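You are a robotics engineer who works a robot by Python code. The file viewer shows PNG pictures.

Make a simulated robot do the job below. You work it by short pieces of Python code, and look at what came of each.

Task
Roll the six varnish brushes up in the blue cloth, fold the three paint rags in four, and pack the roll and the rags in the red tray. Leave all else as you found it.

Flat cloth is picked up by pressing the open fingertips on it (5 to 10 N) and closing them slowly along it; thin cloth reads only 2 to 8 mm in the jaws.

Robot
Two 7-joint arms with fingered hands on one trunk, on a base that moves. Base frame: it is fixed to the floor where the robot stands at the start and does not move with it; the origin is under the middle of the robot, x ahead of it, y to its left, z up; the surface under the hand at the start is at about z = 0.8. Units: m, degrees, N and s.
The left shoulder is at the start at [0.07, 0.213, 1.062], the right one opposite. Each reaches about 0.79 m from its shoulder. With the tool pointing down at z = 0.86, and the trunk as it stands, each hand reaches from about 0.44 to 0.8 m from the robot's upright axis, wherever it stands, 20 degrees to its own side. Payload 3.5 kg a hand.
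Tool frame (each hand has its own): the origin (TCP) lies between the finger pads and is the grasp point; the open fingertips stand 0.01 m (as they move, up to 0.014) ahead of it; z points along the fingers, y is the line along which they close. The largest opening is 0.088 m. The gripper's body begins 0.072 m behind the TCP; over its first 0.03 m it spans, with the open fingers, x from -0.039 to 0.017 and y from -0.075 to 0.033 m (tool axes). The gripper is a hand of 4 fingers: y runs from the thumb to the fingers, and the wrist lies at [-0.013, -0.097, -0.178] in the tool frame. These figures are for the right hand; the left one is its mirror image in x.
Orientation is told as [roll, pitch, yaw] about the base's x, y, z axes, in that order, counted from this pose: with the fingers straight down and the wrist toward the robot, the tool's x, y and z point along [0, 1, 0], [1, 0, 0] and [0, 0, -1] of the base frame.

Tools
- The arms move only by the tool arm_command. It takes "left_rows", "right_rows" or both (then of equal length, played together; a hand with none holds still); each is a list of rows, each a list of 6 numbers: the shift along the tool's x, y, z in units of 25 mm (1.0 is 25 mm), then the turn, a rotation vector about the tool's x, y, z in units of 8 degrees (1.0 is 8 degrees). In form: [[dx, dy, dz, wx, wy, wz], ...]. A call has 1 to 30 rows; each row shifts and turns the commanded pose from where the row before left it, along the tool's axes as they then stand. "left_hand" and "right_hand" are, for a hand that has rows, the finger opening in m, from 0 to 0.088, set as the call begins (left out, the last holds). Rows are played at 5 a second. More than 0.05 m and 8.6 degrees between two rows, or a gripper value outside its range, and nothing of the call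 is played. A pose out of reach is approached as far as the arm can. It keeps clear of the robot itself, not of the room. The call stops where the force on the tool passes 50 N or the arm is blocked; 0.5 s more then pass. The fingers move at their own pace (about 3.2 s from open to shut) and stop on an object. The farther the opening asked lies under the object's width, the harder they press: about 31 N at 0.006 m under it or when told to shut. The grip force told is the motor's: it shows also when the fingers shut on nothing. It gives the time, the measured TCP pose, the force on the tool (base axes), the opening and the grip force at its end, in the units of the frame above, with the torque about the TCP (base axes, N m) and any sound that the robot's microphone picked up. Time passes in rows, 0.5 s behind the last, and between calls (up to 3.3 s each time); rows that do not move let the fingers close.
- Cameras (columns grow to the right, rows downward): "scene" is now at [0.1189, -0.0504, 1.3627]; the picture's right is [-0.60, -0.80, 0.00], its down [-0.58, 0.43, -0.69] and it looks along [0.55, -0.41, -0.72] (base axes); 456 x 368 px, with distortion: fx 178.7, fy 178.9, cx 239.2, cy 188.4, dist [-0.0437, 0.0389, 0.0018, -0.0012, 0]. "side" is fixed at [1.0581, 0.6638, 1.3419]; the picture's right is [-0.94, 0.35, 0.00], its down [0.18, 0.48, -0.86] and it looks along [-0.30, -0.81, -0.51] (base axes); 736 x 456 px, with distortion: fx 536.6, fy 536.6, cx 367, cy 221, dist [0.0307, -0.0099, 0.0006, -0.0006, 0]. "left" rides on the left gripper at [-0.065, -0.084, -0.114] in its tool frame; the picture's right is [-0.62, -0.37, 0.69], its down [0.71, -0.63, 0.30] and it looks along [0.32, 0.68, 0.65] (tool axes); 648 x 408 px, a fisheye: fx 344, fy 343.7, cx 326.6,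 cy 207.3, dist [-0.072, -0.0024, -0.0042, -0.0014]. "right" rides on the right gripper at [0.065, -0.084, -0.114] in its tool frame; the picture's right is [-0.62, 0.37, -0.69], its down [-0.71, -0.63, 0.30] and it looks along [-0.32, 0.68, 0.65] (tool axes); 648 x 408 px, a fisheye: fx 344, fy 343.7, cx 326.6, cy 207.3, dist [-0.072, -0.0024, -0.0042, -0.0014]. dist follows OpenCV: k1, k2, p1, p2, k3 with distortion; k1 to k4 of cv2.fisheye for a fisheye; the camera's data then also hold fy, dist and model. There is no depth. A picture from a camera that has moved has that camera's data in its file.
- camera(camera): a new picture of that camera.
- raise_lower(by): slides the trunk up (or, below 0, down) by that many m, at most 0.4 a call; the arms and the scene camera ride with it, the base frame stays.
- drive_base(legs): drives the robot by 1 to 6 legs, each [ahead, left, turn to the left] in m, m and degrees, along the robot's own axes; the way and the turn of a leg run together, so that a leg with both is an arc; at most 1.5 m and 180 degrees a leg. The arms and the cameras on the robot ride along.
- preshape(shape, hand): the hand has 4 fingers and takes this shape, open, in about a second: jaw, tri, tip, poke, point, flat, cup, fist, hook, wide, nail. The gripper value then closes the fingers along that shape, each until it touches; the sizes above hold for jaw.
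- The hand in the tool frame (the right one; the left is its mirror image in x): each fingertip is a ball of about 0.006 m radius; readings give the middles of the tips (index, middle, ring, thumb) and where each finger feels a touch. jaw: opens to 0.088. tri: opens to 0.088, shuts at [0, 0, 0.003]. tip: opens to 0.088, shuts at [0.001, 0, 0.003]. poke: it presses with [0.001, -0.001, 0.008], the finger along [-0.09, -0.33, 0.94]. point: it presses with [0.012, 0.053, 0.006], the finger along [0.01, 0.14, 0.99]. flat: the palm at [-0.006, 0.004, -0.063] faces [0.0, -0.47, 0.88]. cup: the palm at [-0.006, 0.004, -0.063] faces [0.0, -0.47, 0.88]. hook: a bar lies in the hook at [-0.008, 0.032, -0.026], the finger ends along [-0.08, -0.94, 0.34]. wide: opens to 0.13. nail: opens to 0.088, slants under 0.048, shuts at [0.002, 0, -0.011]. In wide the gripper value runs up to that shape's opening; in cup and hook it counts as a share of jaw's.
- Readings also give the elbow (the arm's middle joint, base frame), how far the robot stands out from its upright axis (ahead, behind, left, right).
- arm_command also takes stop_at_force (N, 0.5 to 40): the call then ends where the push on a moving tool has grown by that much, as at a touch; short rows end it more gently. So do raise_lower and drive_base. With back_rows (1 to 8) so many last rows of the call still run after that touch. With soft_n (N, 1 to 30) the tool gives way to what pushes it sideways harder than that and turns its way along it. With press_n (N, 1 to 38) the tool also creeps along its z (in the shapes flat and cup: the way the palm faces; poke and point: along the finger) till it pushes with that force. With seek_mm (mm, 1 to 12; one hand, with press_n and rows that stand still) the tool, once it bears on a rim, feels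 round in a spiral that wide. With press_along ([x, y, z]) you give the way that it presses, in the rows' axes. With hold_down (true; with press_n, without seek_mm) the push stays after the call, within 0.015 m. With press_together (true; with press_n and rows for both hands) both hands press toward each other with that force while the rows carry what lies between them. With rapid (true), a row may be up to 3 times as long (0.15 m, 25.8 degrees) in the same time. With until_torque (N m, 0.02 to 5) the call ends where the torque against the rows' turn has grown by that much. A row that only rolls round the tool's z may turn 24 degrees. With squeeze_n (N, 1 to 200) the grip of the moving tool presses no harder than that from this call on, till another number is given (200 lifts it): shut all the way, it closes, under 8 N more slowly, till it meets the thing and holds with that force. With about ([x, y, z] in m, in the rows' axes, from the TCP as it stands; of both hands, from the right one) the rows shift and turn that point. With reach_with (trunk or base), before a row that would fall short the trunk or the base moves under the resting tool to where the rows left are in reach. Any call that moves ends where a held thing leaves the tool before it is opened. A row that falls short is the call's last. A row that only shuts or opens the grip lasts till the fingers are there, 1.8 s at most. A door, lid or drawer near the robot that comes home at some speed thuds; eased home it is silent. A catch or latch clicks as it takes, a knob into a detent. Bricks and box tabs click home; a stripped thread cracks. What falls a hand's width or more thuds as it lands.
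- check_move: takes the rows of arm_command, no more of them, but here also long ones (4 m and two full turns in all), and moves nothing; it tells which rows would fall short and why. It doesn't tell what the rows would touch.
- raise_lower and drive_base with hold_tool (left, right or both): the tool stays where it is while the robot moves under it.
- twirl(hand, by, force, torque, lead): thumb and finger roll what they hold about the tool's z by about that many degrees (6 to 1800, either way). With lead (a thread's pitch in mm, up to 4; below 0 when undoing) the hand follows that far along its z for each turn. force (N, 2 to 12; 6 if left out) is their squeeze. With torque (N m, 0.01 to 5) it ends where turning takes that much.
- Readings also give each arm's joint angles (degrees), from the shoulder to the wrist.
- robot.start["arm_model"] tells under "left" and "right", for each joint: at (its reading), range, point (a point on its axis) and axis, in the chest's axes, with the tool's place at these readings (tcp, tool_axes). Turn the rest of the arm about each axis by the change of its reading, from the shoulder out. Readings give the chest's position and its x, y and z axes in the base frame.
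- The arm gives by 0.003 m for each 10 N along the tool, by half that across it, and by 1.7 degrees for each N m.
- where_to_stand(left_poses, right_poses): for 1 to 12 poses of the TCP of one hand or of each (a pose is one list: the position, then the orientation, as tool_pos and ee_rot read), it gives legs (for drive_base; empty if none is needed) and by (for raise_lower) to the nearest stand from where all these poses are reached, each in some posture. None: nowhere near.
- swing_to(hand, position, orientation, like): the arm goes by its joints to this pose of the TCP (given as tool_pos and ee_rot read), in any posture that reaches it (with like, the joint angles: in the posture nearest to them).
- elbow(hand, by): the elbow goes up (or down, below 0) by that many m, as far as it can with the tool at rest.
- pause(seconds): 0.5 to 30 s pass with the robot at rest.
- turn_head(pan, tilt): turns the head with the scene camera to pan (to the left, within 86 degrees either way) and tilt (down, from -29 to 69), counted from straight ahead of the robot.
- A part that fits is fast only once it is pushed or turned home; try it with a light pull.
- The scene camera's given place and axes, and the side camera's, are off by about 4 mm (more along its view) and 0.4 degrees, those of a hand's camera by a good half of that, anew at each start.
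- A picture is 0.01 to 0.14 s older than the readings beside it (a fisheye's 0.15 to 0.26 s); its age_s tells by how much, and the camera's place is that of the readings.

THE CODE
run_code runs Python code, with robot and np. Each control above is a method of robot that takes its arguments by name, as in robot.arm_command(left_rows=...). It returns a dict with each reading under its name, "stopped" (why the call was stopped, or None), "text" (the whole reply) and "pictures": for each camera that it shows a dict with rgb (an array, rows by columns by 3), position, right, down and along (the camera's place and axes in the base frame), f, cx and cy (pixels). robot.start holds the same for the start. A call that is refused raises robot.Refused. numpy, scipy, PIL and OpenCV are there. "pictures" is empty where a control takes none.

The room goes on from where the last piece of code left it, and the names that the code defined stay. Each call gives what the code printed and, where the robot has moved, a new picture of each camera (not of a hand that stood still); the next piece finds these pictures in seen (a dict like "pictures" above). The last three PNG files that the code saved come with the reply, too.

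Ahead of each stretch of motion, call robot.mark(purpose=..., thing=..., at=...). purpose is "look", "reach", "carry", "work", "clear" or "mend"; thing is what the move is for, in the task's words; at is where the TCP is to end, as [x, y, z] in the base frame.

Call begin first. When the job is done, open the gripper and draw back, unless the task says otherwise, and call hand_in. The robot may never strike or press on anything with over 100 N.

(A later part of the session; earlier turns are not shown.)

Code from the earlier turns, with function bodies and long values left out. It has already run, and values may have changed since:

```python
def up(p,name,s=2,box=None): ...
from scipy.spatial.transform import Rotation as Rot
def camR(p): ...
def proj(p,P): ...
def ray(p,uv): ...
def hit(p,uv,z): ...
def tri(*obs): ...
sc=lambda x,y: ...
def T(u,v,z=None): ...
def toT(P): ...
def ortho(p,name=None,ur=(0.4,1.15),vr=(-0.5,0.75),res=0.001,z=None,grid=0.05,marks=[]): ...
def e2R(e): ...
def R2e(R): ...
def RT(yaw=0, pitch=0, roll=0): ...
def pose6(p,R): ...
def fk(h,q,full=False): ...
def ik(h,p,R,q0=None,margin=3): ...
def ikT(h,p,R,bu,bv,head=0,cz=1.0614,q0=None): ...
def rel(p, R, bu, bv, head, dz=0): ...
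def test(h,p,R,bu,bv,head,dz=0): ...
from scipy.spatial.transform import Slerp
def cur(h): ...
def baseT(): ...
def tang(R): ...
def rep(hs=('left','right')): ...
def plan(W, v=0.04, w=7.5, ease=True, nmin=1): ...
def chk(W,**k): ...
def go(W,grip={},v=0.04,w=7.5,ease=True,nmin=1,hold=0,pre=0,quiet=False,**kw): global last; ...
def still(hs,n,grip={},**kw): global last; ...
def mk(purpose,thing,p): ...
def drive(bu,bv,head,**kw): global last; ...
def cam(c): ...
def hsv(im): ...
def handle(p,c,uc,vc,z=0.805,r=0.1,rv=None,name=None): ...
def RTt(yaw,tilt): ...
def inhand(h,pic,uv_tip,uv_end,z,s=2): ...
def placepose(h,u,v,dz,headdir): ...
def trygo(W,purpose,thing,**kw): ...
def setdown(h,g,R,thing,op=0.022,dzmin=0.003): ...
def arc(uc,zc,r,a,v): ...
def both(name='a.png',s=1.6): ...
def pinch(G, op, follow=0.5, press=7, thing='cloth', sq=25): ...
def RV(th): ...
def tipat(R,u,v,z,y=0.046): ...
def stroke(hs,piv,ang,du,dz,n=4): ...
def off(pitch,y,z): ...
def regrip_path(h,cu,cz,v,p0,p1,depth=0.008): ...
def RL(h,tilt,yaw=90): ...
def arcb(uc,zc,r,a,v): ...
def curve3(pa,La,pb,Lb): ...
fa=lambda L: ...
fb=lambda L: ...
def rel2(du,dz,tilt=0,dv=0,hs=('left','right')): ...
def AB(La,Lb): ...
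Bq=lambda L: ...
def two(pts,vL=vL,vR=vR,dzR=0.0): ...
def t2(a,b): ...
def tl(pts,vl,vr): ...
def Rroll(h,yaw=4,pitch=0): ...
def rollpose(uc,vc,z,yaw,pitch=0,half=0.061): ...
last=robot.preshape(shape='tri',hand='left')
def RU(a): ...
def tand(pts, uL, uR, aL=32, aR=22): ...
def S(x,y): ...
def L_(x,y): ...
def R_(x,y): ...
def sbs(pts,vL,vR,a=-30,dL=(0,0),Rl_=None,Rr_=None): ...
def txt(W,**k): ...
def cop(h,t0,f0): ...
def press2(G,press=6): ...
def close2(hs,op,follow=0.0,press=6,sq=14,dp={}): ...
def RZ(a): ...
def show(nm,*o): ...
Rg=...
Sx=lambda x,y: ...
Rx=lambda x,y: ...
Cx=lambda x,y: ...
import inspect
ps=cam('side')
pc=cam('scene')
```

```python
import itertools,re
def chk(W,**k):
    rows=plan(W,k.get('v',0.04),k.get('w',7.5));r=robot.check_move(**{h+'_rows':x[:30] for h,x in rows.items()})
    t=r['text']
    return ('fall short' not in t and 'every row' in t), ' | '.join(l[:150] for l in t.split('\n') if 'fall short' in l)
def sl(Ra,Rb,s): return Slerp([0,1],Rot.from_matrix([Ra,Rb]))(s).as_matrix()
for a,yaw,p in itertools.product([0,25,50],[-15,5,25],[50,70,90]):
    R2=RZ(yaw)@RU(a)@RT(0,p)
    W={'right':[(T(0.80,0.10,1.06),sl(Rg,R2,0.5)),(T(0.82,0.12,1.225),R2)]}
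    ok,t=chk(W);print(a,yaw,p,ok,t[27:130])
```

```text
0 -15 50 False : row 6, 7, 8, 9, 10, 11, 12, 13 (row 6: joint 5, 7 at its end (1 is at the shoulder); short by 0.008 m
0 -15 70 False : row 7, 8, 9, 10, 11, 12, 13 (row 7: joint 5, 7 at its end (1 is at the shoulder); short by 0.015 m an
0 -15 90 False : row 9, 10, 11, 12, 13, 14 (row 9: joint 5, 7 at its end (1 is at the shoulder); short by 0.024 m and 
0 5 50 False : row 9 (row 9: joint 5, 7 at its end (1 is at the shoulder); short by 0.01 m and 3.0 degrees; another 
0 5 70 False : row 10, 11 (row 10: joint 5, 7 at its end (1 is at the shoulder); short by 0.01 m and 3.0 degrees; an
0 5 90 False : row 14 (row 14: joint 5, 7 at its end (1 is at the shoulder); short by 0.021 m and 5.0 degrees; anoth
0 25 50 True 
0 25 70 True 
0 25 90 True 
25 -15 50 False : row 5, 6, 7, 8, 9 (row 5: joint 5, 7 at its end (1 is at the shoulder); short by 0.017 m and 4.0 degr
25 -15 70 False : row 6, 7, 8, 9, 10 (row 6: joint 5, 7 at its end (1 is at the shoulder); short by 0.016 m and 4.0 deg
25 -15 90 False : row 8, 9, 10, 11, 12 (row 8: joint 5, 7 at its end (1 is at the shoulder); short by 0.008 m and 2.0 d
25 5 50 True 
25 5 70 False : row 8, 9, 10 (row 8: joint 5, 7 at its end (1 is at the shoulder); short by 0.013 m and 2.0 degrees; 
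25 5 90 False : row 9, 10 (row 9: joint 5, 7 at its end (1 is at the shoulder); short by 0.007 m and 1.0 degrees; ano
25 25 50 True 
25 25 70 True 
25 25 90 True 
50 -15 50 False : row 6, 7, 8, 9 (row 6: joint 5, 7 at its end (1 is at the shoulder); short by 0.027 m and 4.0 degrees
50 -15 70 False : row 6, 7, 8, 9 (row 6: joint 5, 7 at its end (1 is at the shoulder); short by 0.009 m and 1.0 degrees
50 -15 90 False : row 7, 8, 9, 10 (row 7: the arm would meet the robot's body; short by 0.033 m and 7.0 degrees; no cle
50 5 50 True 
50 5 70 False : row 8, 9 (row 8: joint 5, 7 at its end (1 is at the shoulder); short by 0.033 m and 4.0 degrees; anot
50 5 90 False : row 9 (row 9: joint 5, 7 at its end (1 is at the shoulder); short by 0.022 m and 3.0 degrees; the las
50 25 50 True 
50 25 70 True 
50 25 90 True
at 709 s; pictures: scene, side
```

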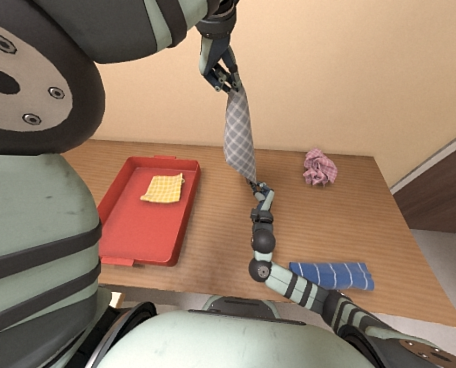

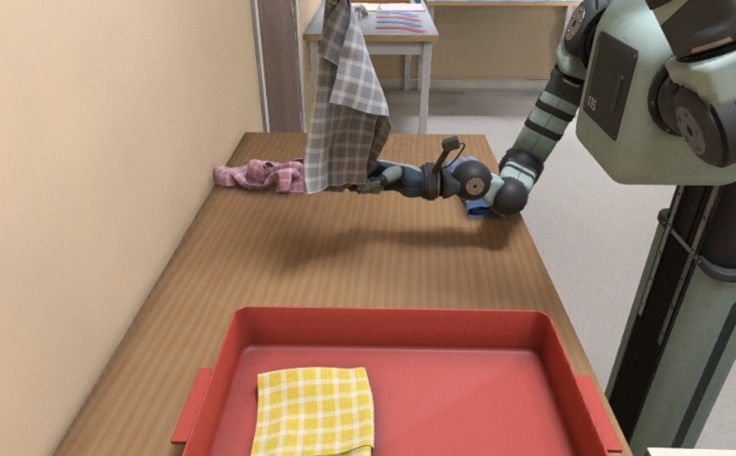

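```python
def sheet(R):
    x,y,z=[toT(R[:,i]) for i in range(3)];d=(x+z)/np.sqrt(2);b=np.cross(y,d+np.array([0,0,1.]));n=np.cross(b,[0,0,1.])
    return np.degrees(np.arctan2(n[1],n[0]))
res=[]
for (u,v) in [(0.84,0.10),(0.80,0.0)]:
  for a,yaw,p in itertools.product([-25,0],[-15,0,12],[55,80]):
    R2=RZ(yaw)@RU(a)@RT(0,p)
    Rm=RZ(20)@RU(20)@RT(0,45)
    W={'right':[(T(0.80,0.08,1.05),Rm),(T(u,v,1.225),R2)]}
    ok,t=chk(W);print(u,v,a,yaw,p,'sheet %.0f'%sheet(R2),'rel %.0f'%(sheet(R2)-np.degrees(np.arctan2(v-0.42,u-0.345))),ok,t[27:130])
```

```text
0.84 0.1 -25 -15 55 sheet 29 rel 62 True 
0.84 0.1 -25 -15 80 sheet 13 rel 46 False : row 15, 16, 17, 18, 19 (row 15: joint 5, 7 at its end (1 is at the shoulder); short by 0.009 m and 3.
0.84 0.1 -25 0 55 sheet 44 rel 77 True 
0.84 0.1 -25 0 80 sheet 28 rel 61 True 
0.84 0.1 -25 12 55 sheet 56 rel 89 True 
0.84 0.1 -25 12 80 sheet 40 rel 73 True 
0.84 0.1 0 -15 55 sheet 62 rel 95 False : row 13 (row 13: joint 5 at its end (1 is at the shoulder); short by 0.019 m and 4.0 degrees; another 
0.84 0.1 0 -15 80 sheet 38 rel 70 False : row 14, 15, 16, 17, 18 (row 14: joint 5, 7 at its end (1 is at the shoulder); short by 0.012 m and 4.
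0.84 0.1 0 0 55 sheet 77 rel 110 True 
0.84 0.1 0 0 80 sheet 53 rel 85 False : row 17 (row 17: joint 5, 7 at its end (1 is at the shoulder); short by 0.025 m and 6.0 degrees; anoth
0.84 0.1 0 12 55 sheet 89 rel 122 True 
0.84 0.1 0 12 80 sheet 65 rel 97 True 
0.8 0.0 -25 -15 55 sheet 29 rel 72 True 
0.8 0.0 -25 -15 80 sheet 13 rel 56 False : row 16, 17, 18, 19 (row 16: joint 7 at its end (1 is at the shoulder); short by 0.015 m and 5.0 degre
0.8 0.0 -25 0 55 sheet 44 rel 87 True 
0.8 0.0 -25 0 80 sheet 28 rel 71 True 
0.8 0.0 -25 12 55 sheet 56 rel 99 True 
0.8 0.0 -25 12 80 sheet 40 rel 83 True 
0.8 0.0 0 -15 55 sheet 62 rel 105 True 
0.8 0.0 0 -15 80 sheet 38 rel 80 False : row 15, 16, 17, 18 (row 15: joint 5, 7 at its end (1 is at the shoulder); short by 0.024 m and 7.0 de
0.8 0.0 0 0 55 sheet 77 rel 120 True 
0.8 0.0 0 0 80 sheet 53 rel 95 True 
0.8 0.0 0 12 55 sheet 89 rel 132 True 
0.8 0.0 0 12 80 sheet 65 rel 107 True
at 709 s; pictures: scene, side
```

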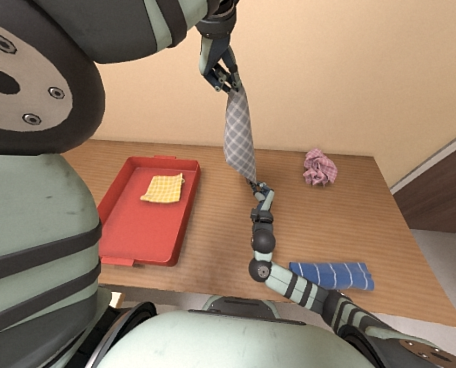

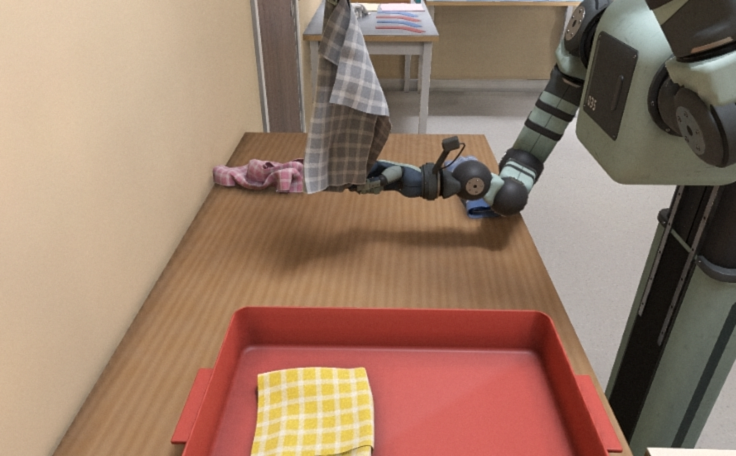

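```python
Rh=RZ(-15)@RU(-25)@RT(0,55);Rm=RZ(20)@RU(20)@RT(0,45)
Rl0=cur('left')[1];RgL=RZ(55)@RU(-88)@RT(0)
W={'right':[(T(0.80,0.08,1.05),Rm),(T(0.84,0.10,1.225),Rh)],'left':[(T(0.81,0.30,1.19),sl(Rl0,RgL,0.2)),(T(0.82,0.33,1.11),sl(Rl0,RgL,0.55))]}
print(txt(W))
if trygo(W,'work','gray paint rag'):
    ps=cam('side');pc=cam('scene');pl=cam('left');pr=cam('right')
    both();up(ps,'b.png',2);up(pc,'c.png',2.5)
```

```text
18 rows: every row is in reach
R t 713.9 uvz [0.8395 0.1031 1.2259] ypr [ 16.9  47.8 -39.7] F [-0.5, 0.4, -1.3] gap 0.0 grip 14.2 q [152, 1, 52, 113, 83, 36, 8] {}
L t 713.9 uvz [0.8188 0.3309 1.109 ] ypr [ 52.6 -13.9 -56.5] F [-1.0, 0.4, -0.5] gap 0.0 grip 13.9 q [145, 31, 52, 125, 56, 21, 77] {}
at 714 s; pictures: scene, right, left, side, a.png, b.png, c.png
```

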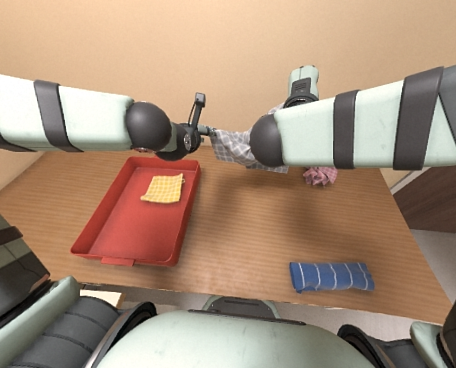

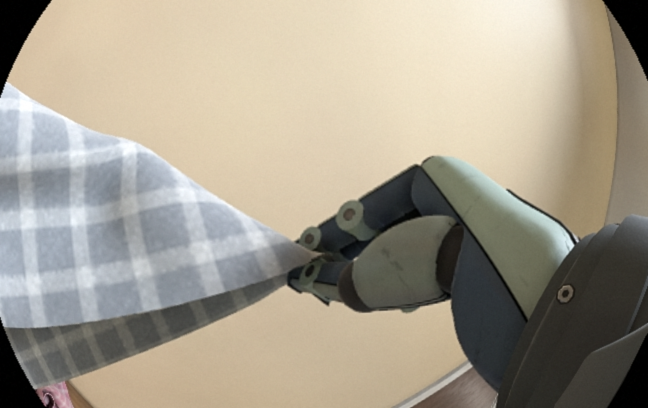

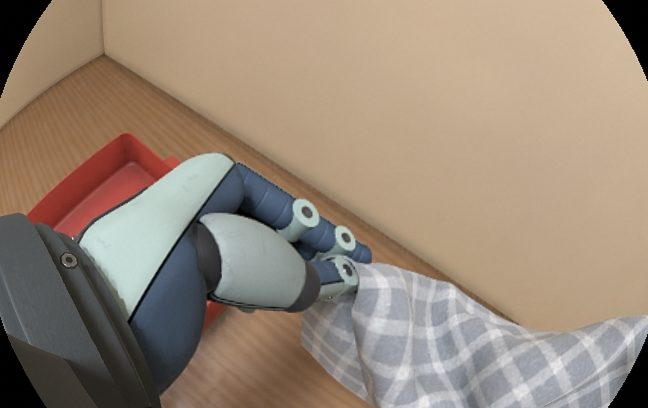

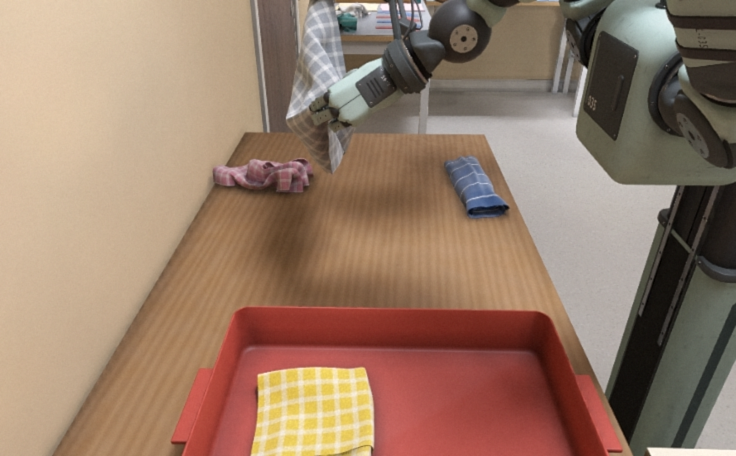

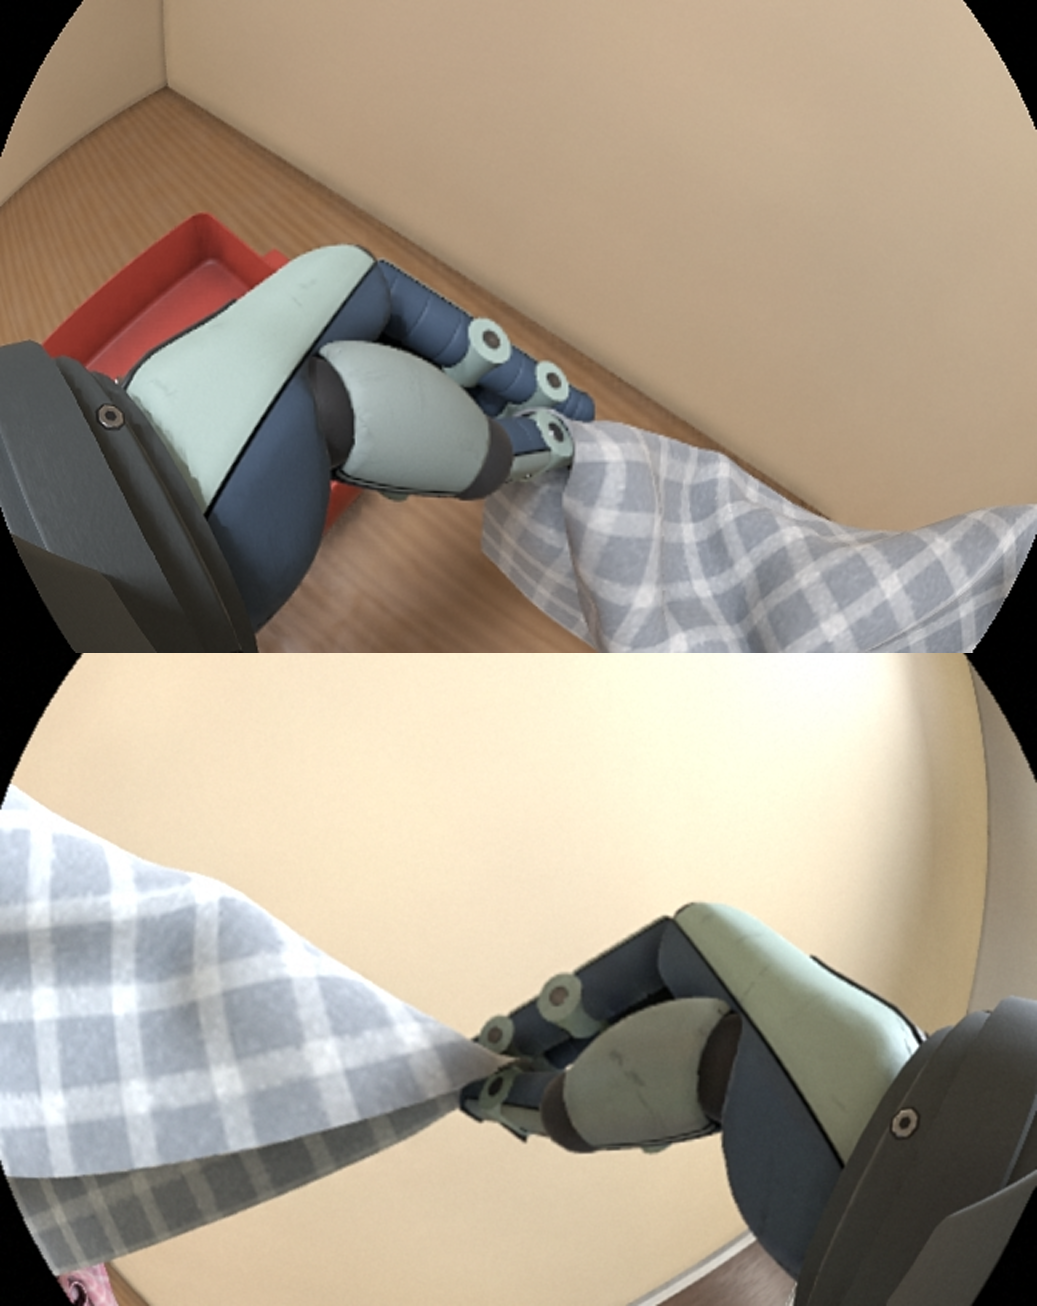

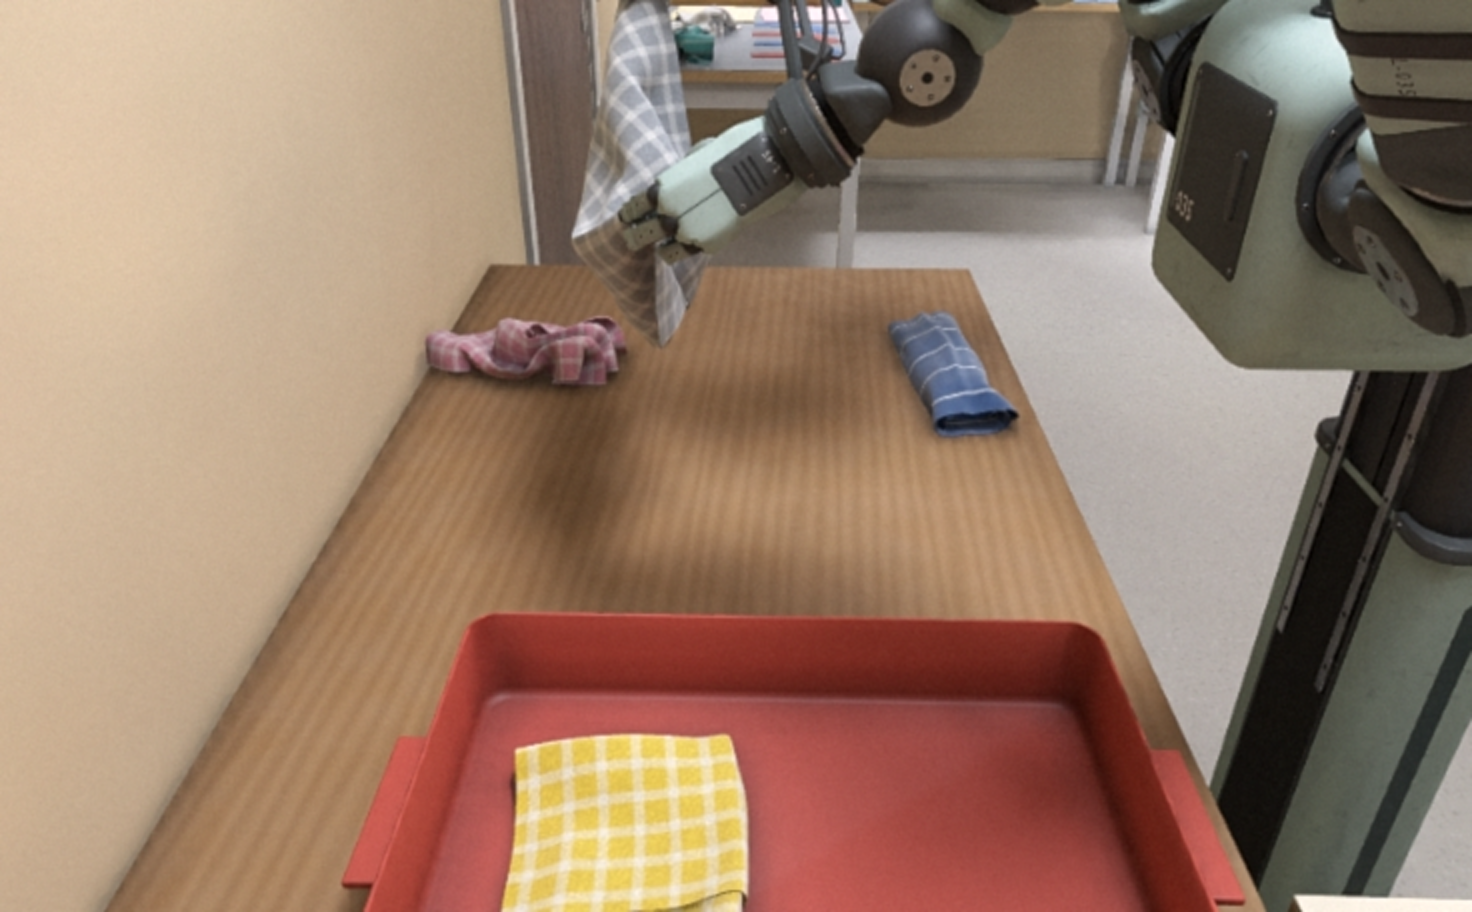

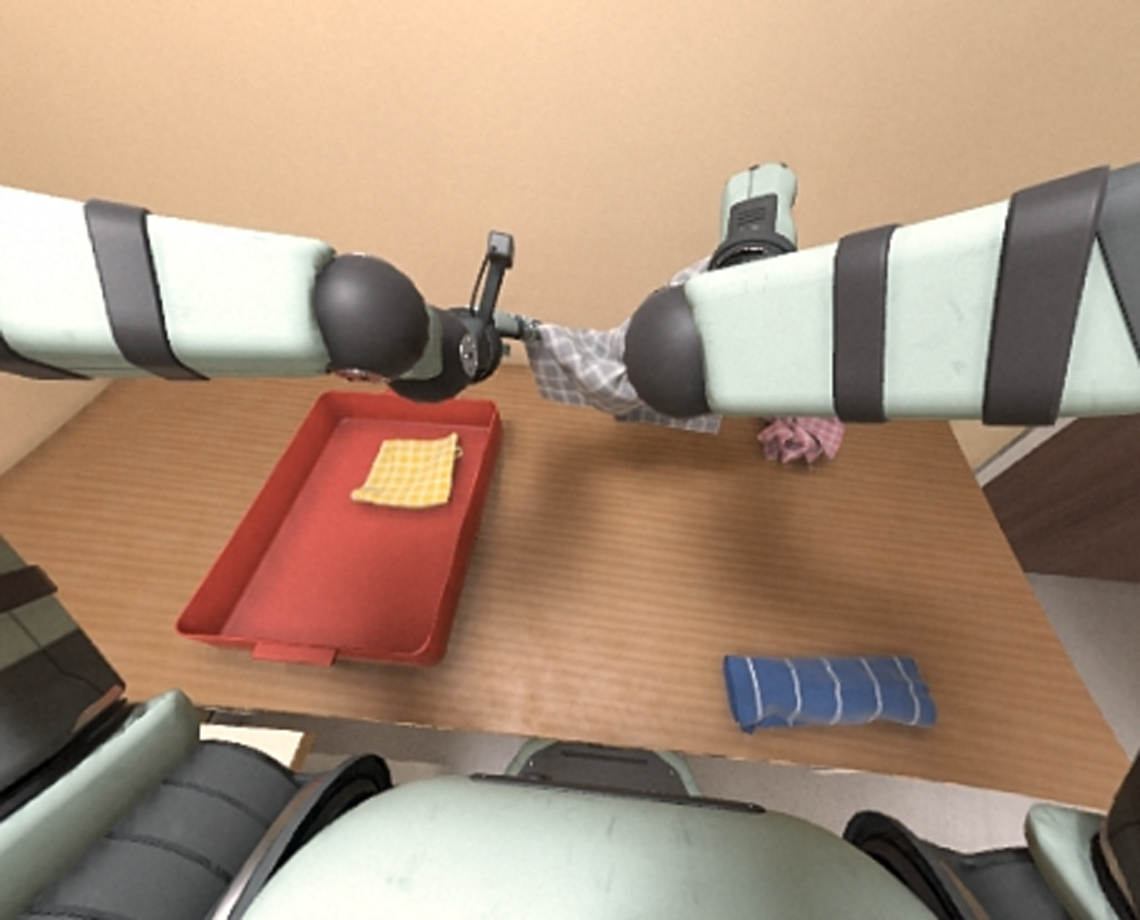

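```python
Rl0=cur('left')[1]
W1={'left':[(T(0.81,0.24,1.01),sl(Rl0,RgL,0.6))]}
W2={'left':[(T(0.81,0.24,1.01),sl(Rl0,RgL,0.6)),(T(0.745,0.26,0.985),RgL)]}
print(txt(W2))
if chk(W2)[0] and trygo(W1,'work','gray paint rag'):
    trygo({'left':W2['left'][1:]},'clear','gray paint rag',grip={'left':0.04},pre=2,v=0.025,hold=3)
    robot.pause(seconds=1)
    ps=cam('side');pc=cam('scene');pl=cam('left');pr=cam('right')
    both();up(ps,'b.png',2);up(pc,'c.png',2.5)
```

```text
6 rows: left hand would fall short: row 4, 5, 6 (row 4: the arm would meet the robot's body; short by 0.004 m and 1.0 degrees; another posture of the arm reaches the last pose; with reach_with the robot looks for a place from which the rows are in reach)
at 714 s; pictures: scene, side
```

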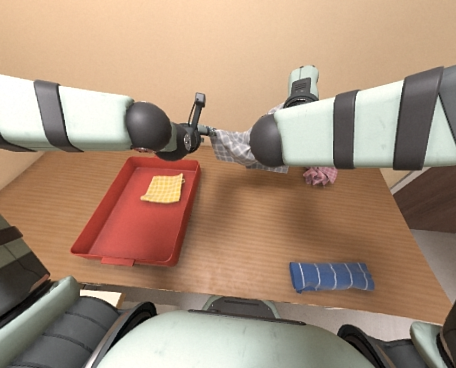

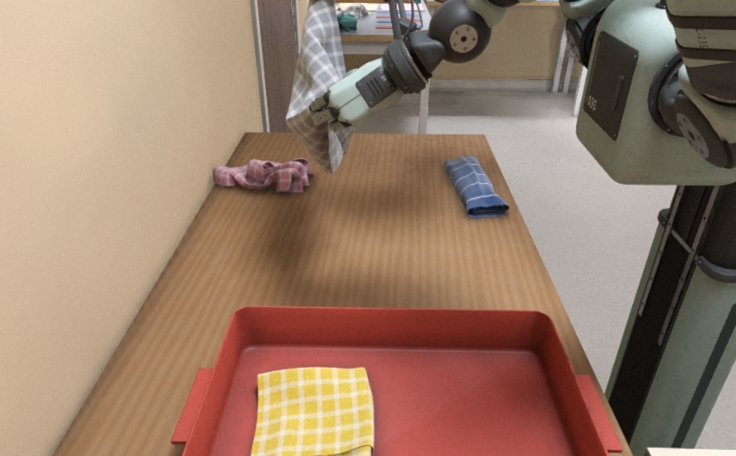

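```python
print(last['left_elbow'] if 'left_elbow' in last else [k for k in last])
for yaw,a in itertools.product([30,45,60,75],[-88,-65,-45]):
    R2=RZ(yaw)@RU(a)@RT(0)
    out=[]
    for p in [T(0.77,0.25,0.985),T(0.82,0.17,0.965)]:
        W={'left':[(T(0.81,0.25,1.02),sl(Rl0,R2,0.6)),(p,R2)]}
        ok,t=chk(W);out.append('ok' if ok else t[27:100])
    print(yaw,a,out)
```

```text
[0.6788, 0.3301, 1.3548]
30 -88 [" row 5 (row 5: the arm can't take that pose from this posture; short by 0", 'ok']
30 -65 ['ok', 'ok']
30 -45 ['ok', 'ok']
45 -88 [' row 4, 5 (row 4: joint 5 at its end (1 is at the shoulder); short by 0.0', " row 5, 6 (row 5: the arm would meet the robot's body; short by 0.036 m a"]
45 -65 ['ok', 'ok']
45 -45 ['ok', 'ok']
60 -88 [' row 4, 5 (row 4: joint 5 at its end (1 is at the shoulder); short by 0.0', " row 4, 5, 6 (row 4: the arm would meet the robot's body; short by 0.026 "]
60 -65 [" row 5 (row 5: the arm would meet the robot's body; short by 0.021 m and ", " row 6 (row 6: the arm would meet the robot's body; short by 0.028 m and "]
60 -45 ['ok', 'ok']
75 -88 [" row 4, 5, 6 (row 4: the arm would meet the robot's body; short by 0.02 m", " row 4, 5, 6 (row 4: the arm would meet the robot's body; short by 0.038 "]
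75 -65 [" row 4, 5 (row 4: the arm would meet the robot's body; short by 0.01 m an", " row 4, 5, 6 (row 4: the arm would meet the robot's body; short by 0.006 "]
75 -45 [' row 3, 4, 5 (row 3: the arm would meet the other arm; short by 0.025 m a', ' row 4, 5, 6 (row 4: the arm would meet the other arm; short by 0.041 m a']
at 714 s; pictures: scene, side
```

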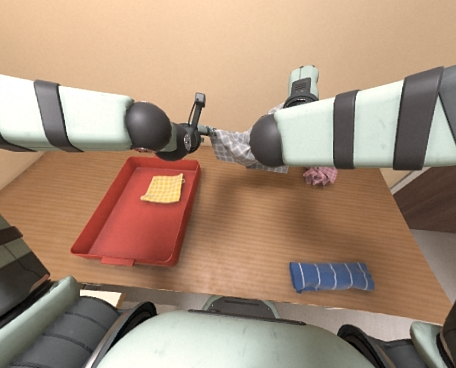

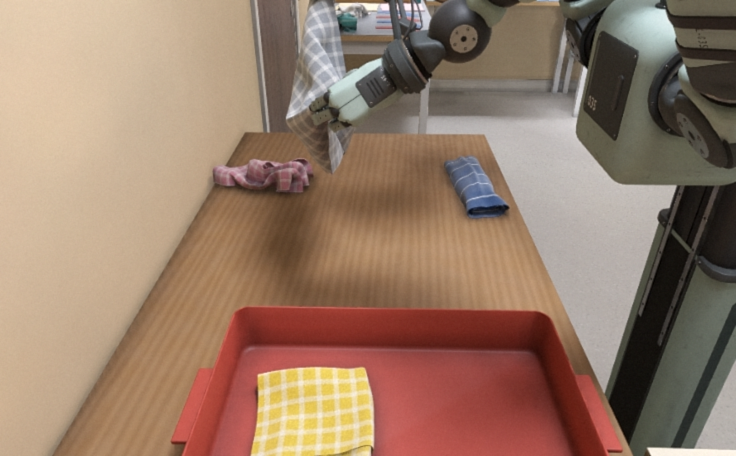

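```python
R2=RZ(45)@RU(-65)@RT(0)
W1={'left':[(T(0.81,0.25,1.02),sl(Rl0,R2,0.6))]}
if trygo(W1,'work','gray paint rag'):
    trygo({'left':[(T(0.765,0.275,1.0),R2)]},'clear','gray paint rag',grip={'left':0.04},pre=2,v=0.025,hold=3)
    ps=cam('side');pc=cam('scene');pl=cam('left');pr=cam('right')
    both();up(ps,'b.png',2);up(pc,'c.png',2.5)
```

```text
L t 715.4 uvz [0.8104 0.2479 1.0201] ypr [ 47.8  -5.8 -62.1] F [-1.6, 0.7, -0.4] gap 0.0 grip 13.9 q [130, 5, 49, 125, 63, 46, 102] {}
L t 718.7 uvz [0.7656 0.2761 1.0004] ypr [ 44.9  -0.  -64.9] F [-1.5, 0.4, -0.3] gap 0.0388 grip 0.0 q [130, -14, 36, 137, 80, 57, 143] {}
at 720 s; pictures: scene, left, side, a.png, b.png, c.png
```

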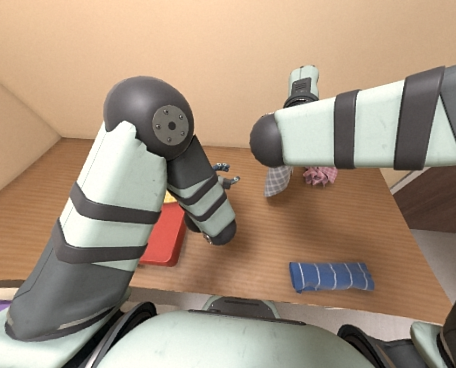

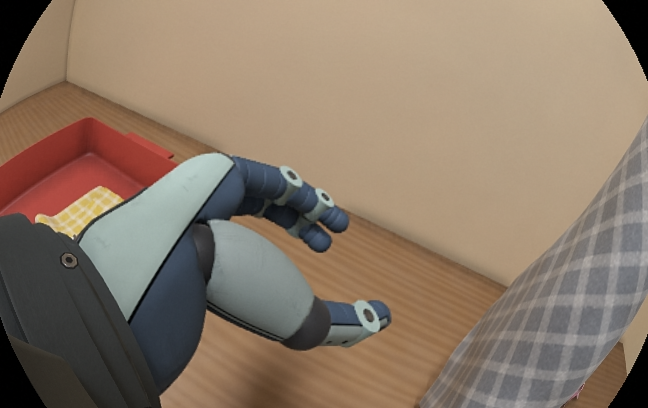

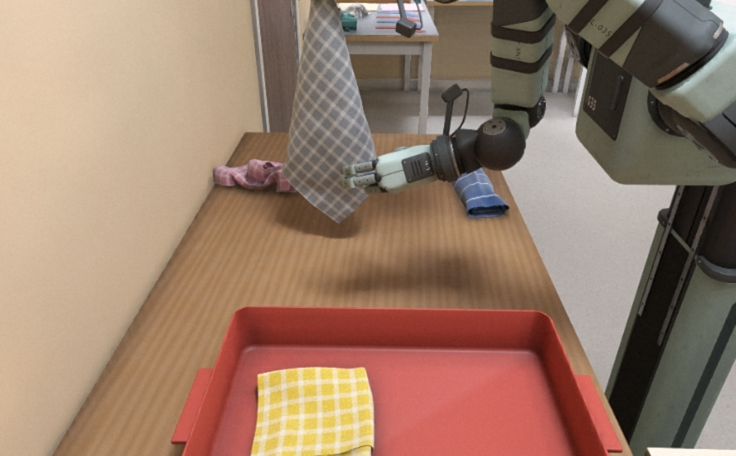

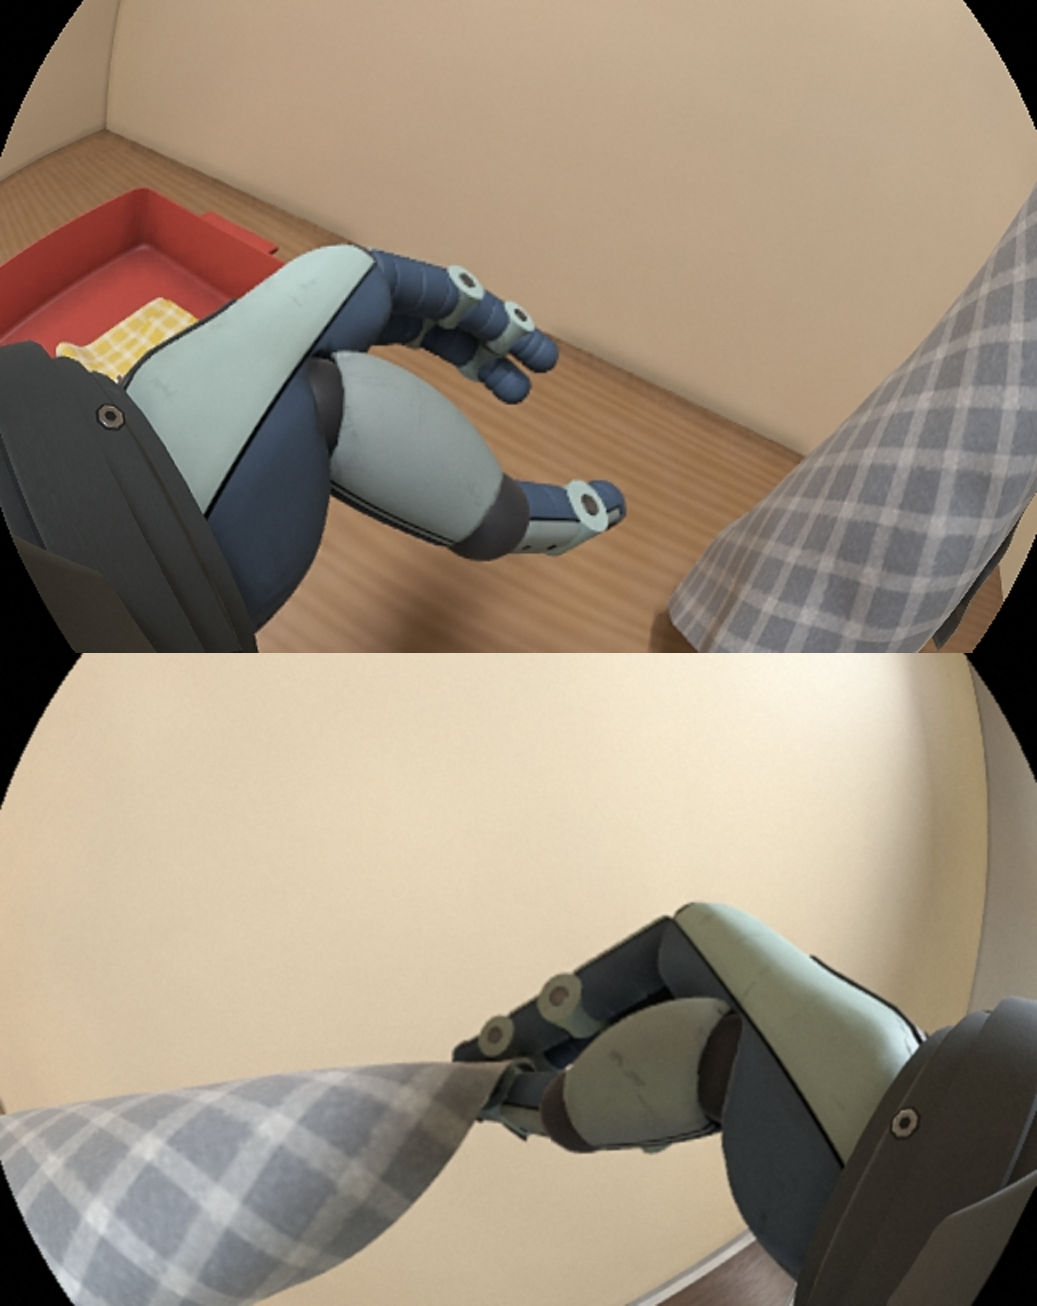

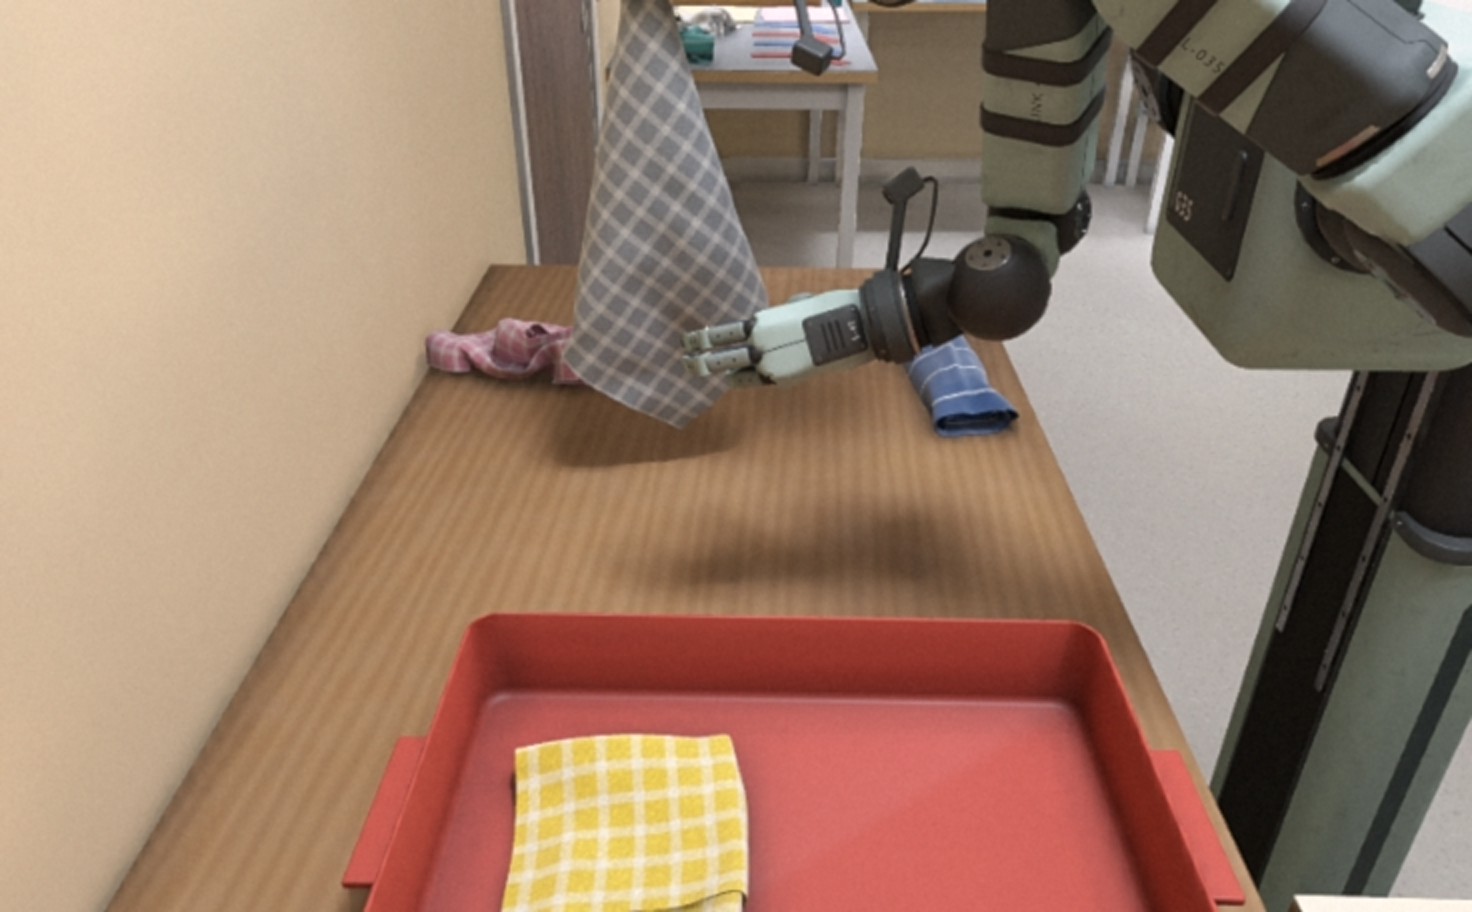

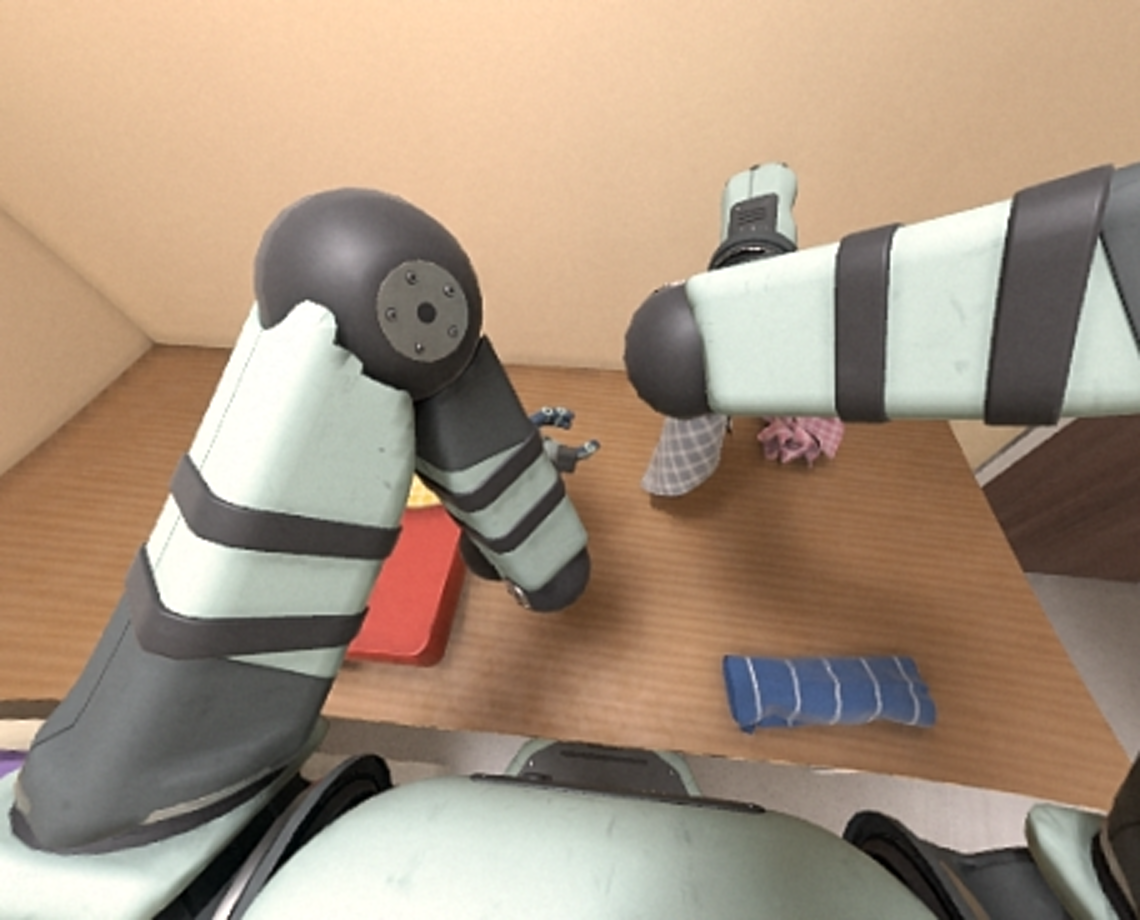

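```python
up(pc,'a.png',10,(240,150,320,210))
up(ps,'b.png',4,(260,0,420,240))
up(pl,'c.png',3,(400,100,648,408))
show('D',(ps,(340,214.5)),(pc,(256.8,195.2)))
for h in ('left','right'):
    p,R=cur(h);print(h,[np.round(toT(R[:,i]),2) for i in range(3)],toT(np.array(last[h+'_elbow'])).round(3))
print(last['chest position'])
```

```text
D [0.7956 0.1781 0.8567] [0.0156 0.0156]
left [array([-0.3 ,  0.3 , -0.91]), array([ 0.71,  0.71, -0.  ]), array([ 0.64, -0.64, -0.42])] [0.576 0.334 1.312]
right [array([ 0.23,  0.87, -0.43]), array([0.64, 0.19, 0.74]), array([ 0.73, -0.44, -0.52])] [0.501 0.017 1.399]
[0.3365, 0.0942, 1.1475]
at 720 s; pictures: a.png, b.png, c.png
```

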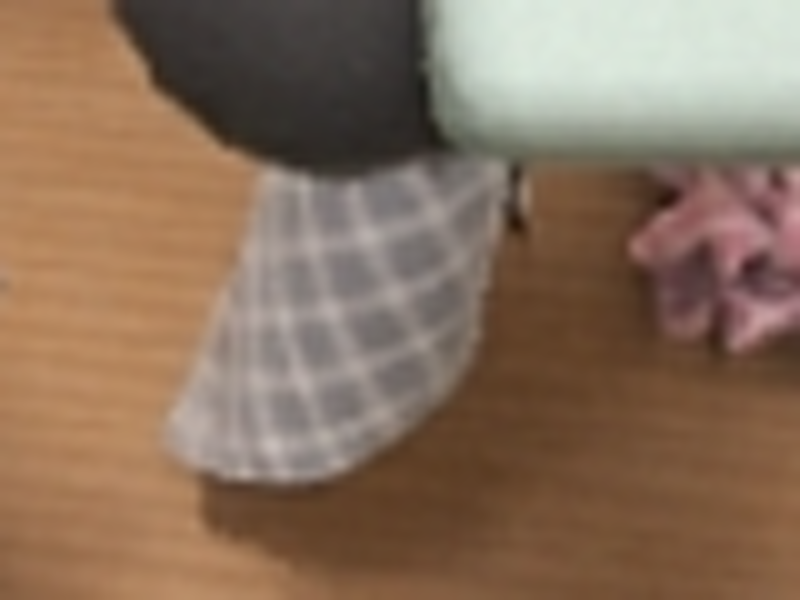

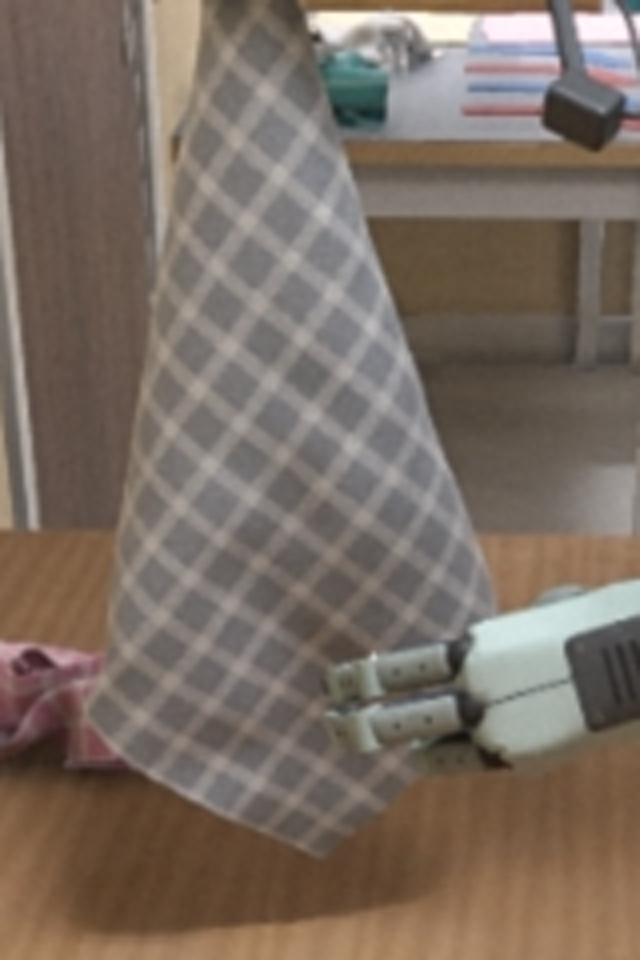

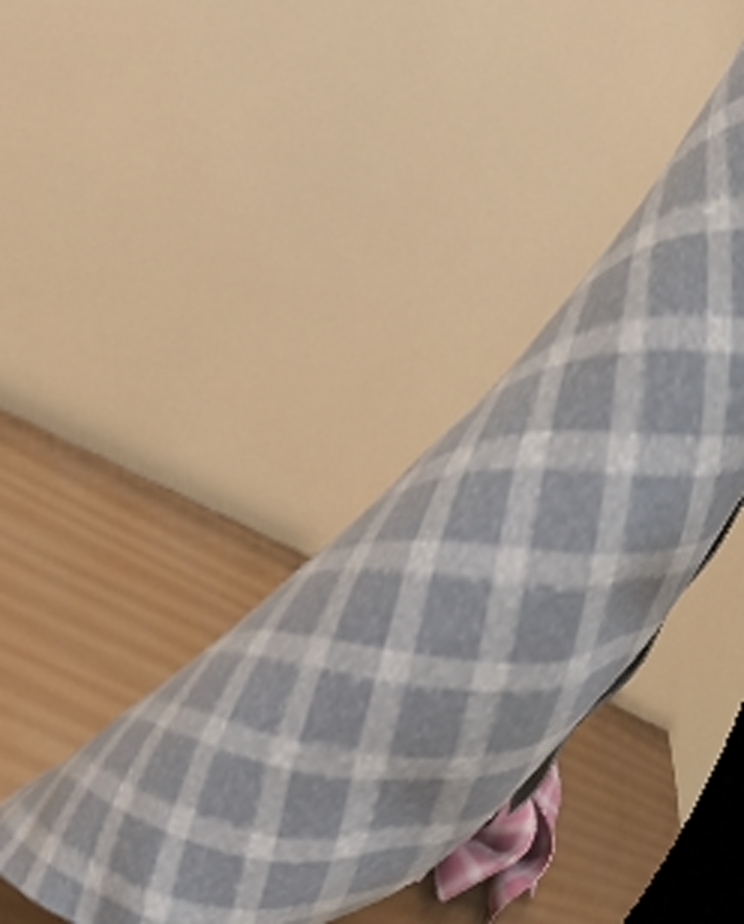

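```python
for (u,v,z) in [(0.84,0.10,1.22),(0.78,0.0,1.22)]:
  for yaw,p,ro in itertools.product([-35,-60],[0,25],[25,0,-25]):
    R2=RT(yaw,p,ro)
    ok,t=chk({'right':[(T(u,v,z),R2)]})
    rows=plan({'right':[(T(u,v,z),R2)]});full=robot.check_move(right_rows=rows['right'])['text']
    print(u,v,yaw,p,ro,ok,[l[27:260].replace('(1 is at the shoulder)','') for l in full.split('\n') if 'fall short' in l])
```

```text
0.84 0.1 -35 0 25 True []
0.84 0.1 -35 0 0 True []
0.84 0.1 -35 0 -25 False [": row 7, 8, 9, 10 (row 7: the arm would meet the robot's body; short by 0.001 m and 7.0 degrees; another posture of the arm reaches the last pose; with reach_with the robot looks for a place from which the rows are in reach)"]
0.84 0.1 -35 25 25 True []
0.84 0.1 -35 25 0 True []
0.84 0.1 -35 25 -25 False [': row 4, 5, 6, 7 (row 4: the arm would meet the other arm; short by 0.001 m and 6.0 degrees; the last pose is in reach with the trunk moved by -0.15 m; with reach_with the robot looks for a place from which the rows are in reach)']
0.84 0.1 -60 0 25 True []
0.84 0.1 -60 0 0 False [": row 8, 9, 10, 11, 12 (row 8: the arm would meet the robot's body; short by 0.0 m and 3.0 degrees; the last pose is in reach with the trunk moved by -0.1 m; with reach_with the robot looks for a place from which the rows are in reac"]
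0.84 0.1 -60 0 -25 False [": row 6, 7, 8, 9, 10, 11, 12 (row 6: the arm would meet the robot's body; short by 0.001 m and 8.0 degrees; the last pose is in reach with the trunk moved by 0.1 m; with reach_with the robot looks for a place from which the rows are "]
0.84 0.1 -60 25 25 True []
0.84 0.1 -60 25 0 False [': row 5, 6, 7, 8, 9 (row 5: the arm would meet the other arm; short by 0.001 m and 8.0 degrees; no clear posture reaches the last pose from here; it does with the base 0.071 m ahead and 0.071 to the left; it does with the tool turned']
0.84 0.1 -60 25 -25 False [': row 4, 5, 6, 7, 8, 9, 10 (row 4: the arm would meet the other arm; short by 0.001 m and 8.0 degrees; no clear posture reaches the last pose from here; it does with the base 0.0 m ahead and 0.3 to the left; with reach_with the robot']
0.78 0.0 -35 0 25 True []
0.78 0.0 -35 0 0 True []
0.78 0.0 -35 0 -25 True []
0.78 0.0 -35 25 25 True []
0.78 0.0 -35 25 0 True []
0.78 0.0 -35 25 -25 True []
0.78 0.0 -60 0 25 True []
0.78 0.0 -60 0 0 True []
0.78 0.0 -60 0 -25 False [": row 8, 9, 10, 11, 12 (row 8: the arm would meet the robot's body; short by 0.004 m and 3.0 degrees; another posture of the arm reaches the last pose; with reach_with the robot looks for a place from which the rows are in reach)"]
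0.78 0.0 -60 25 25 True []
0.78 0.0 -60 25 0 True []
0.78 0.0 -60 25 -25 False [": row 6, 7, 8, 9, 10 (row 6: the arm would meet the robot's body; short by 0.014 m and 8.0 degrees; no clear posture reaches the last pose from here; it does with the base 0.071 m ahead and 0.071 to the left; it does with the tool tu"]
at 725 s; pictures: scene, side
```

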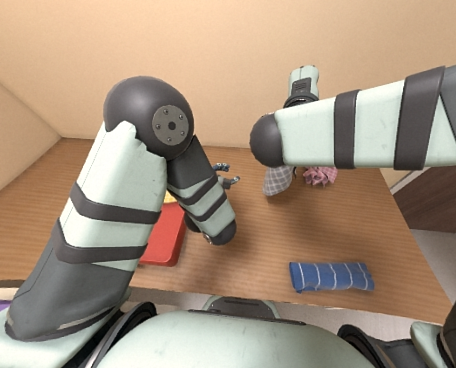

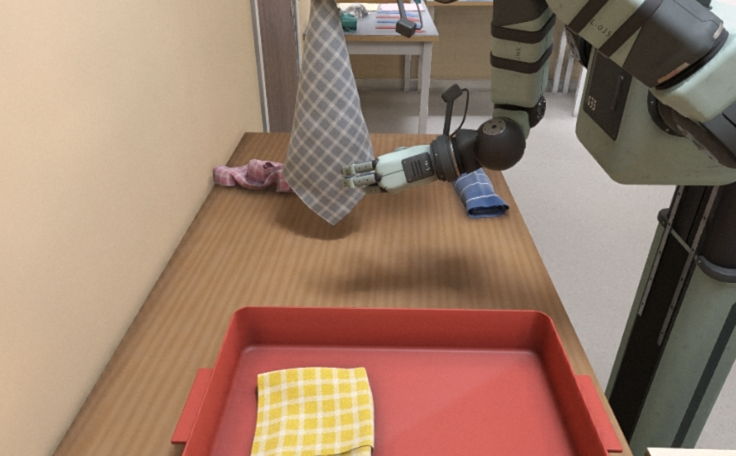

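```python
ps=cam('side');pc=cam('scene');pl=cam('left');pr=cam('right')
up(pc,'a.png',10,(240,150,320,210))
up(pr,'b.png',2.5,(0,180,400,408))
up(pl,'c.png',3,(400,100,648,408))
```

```text
at 725 s; pictures: a.png, b.png, c.png
```

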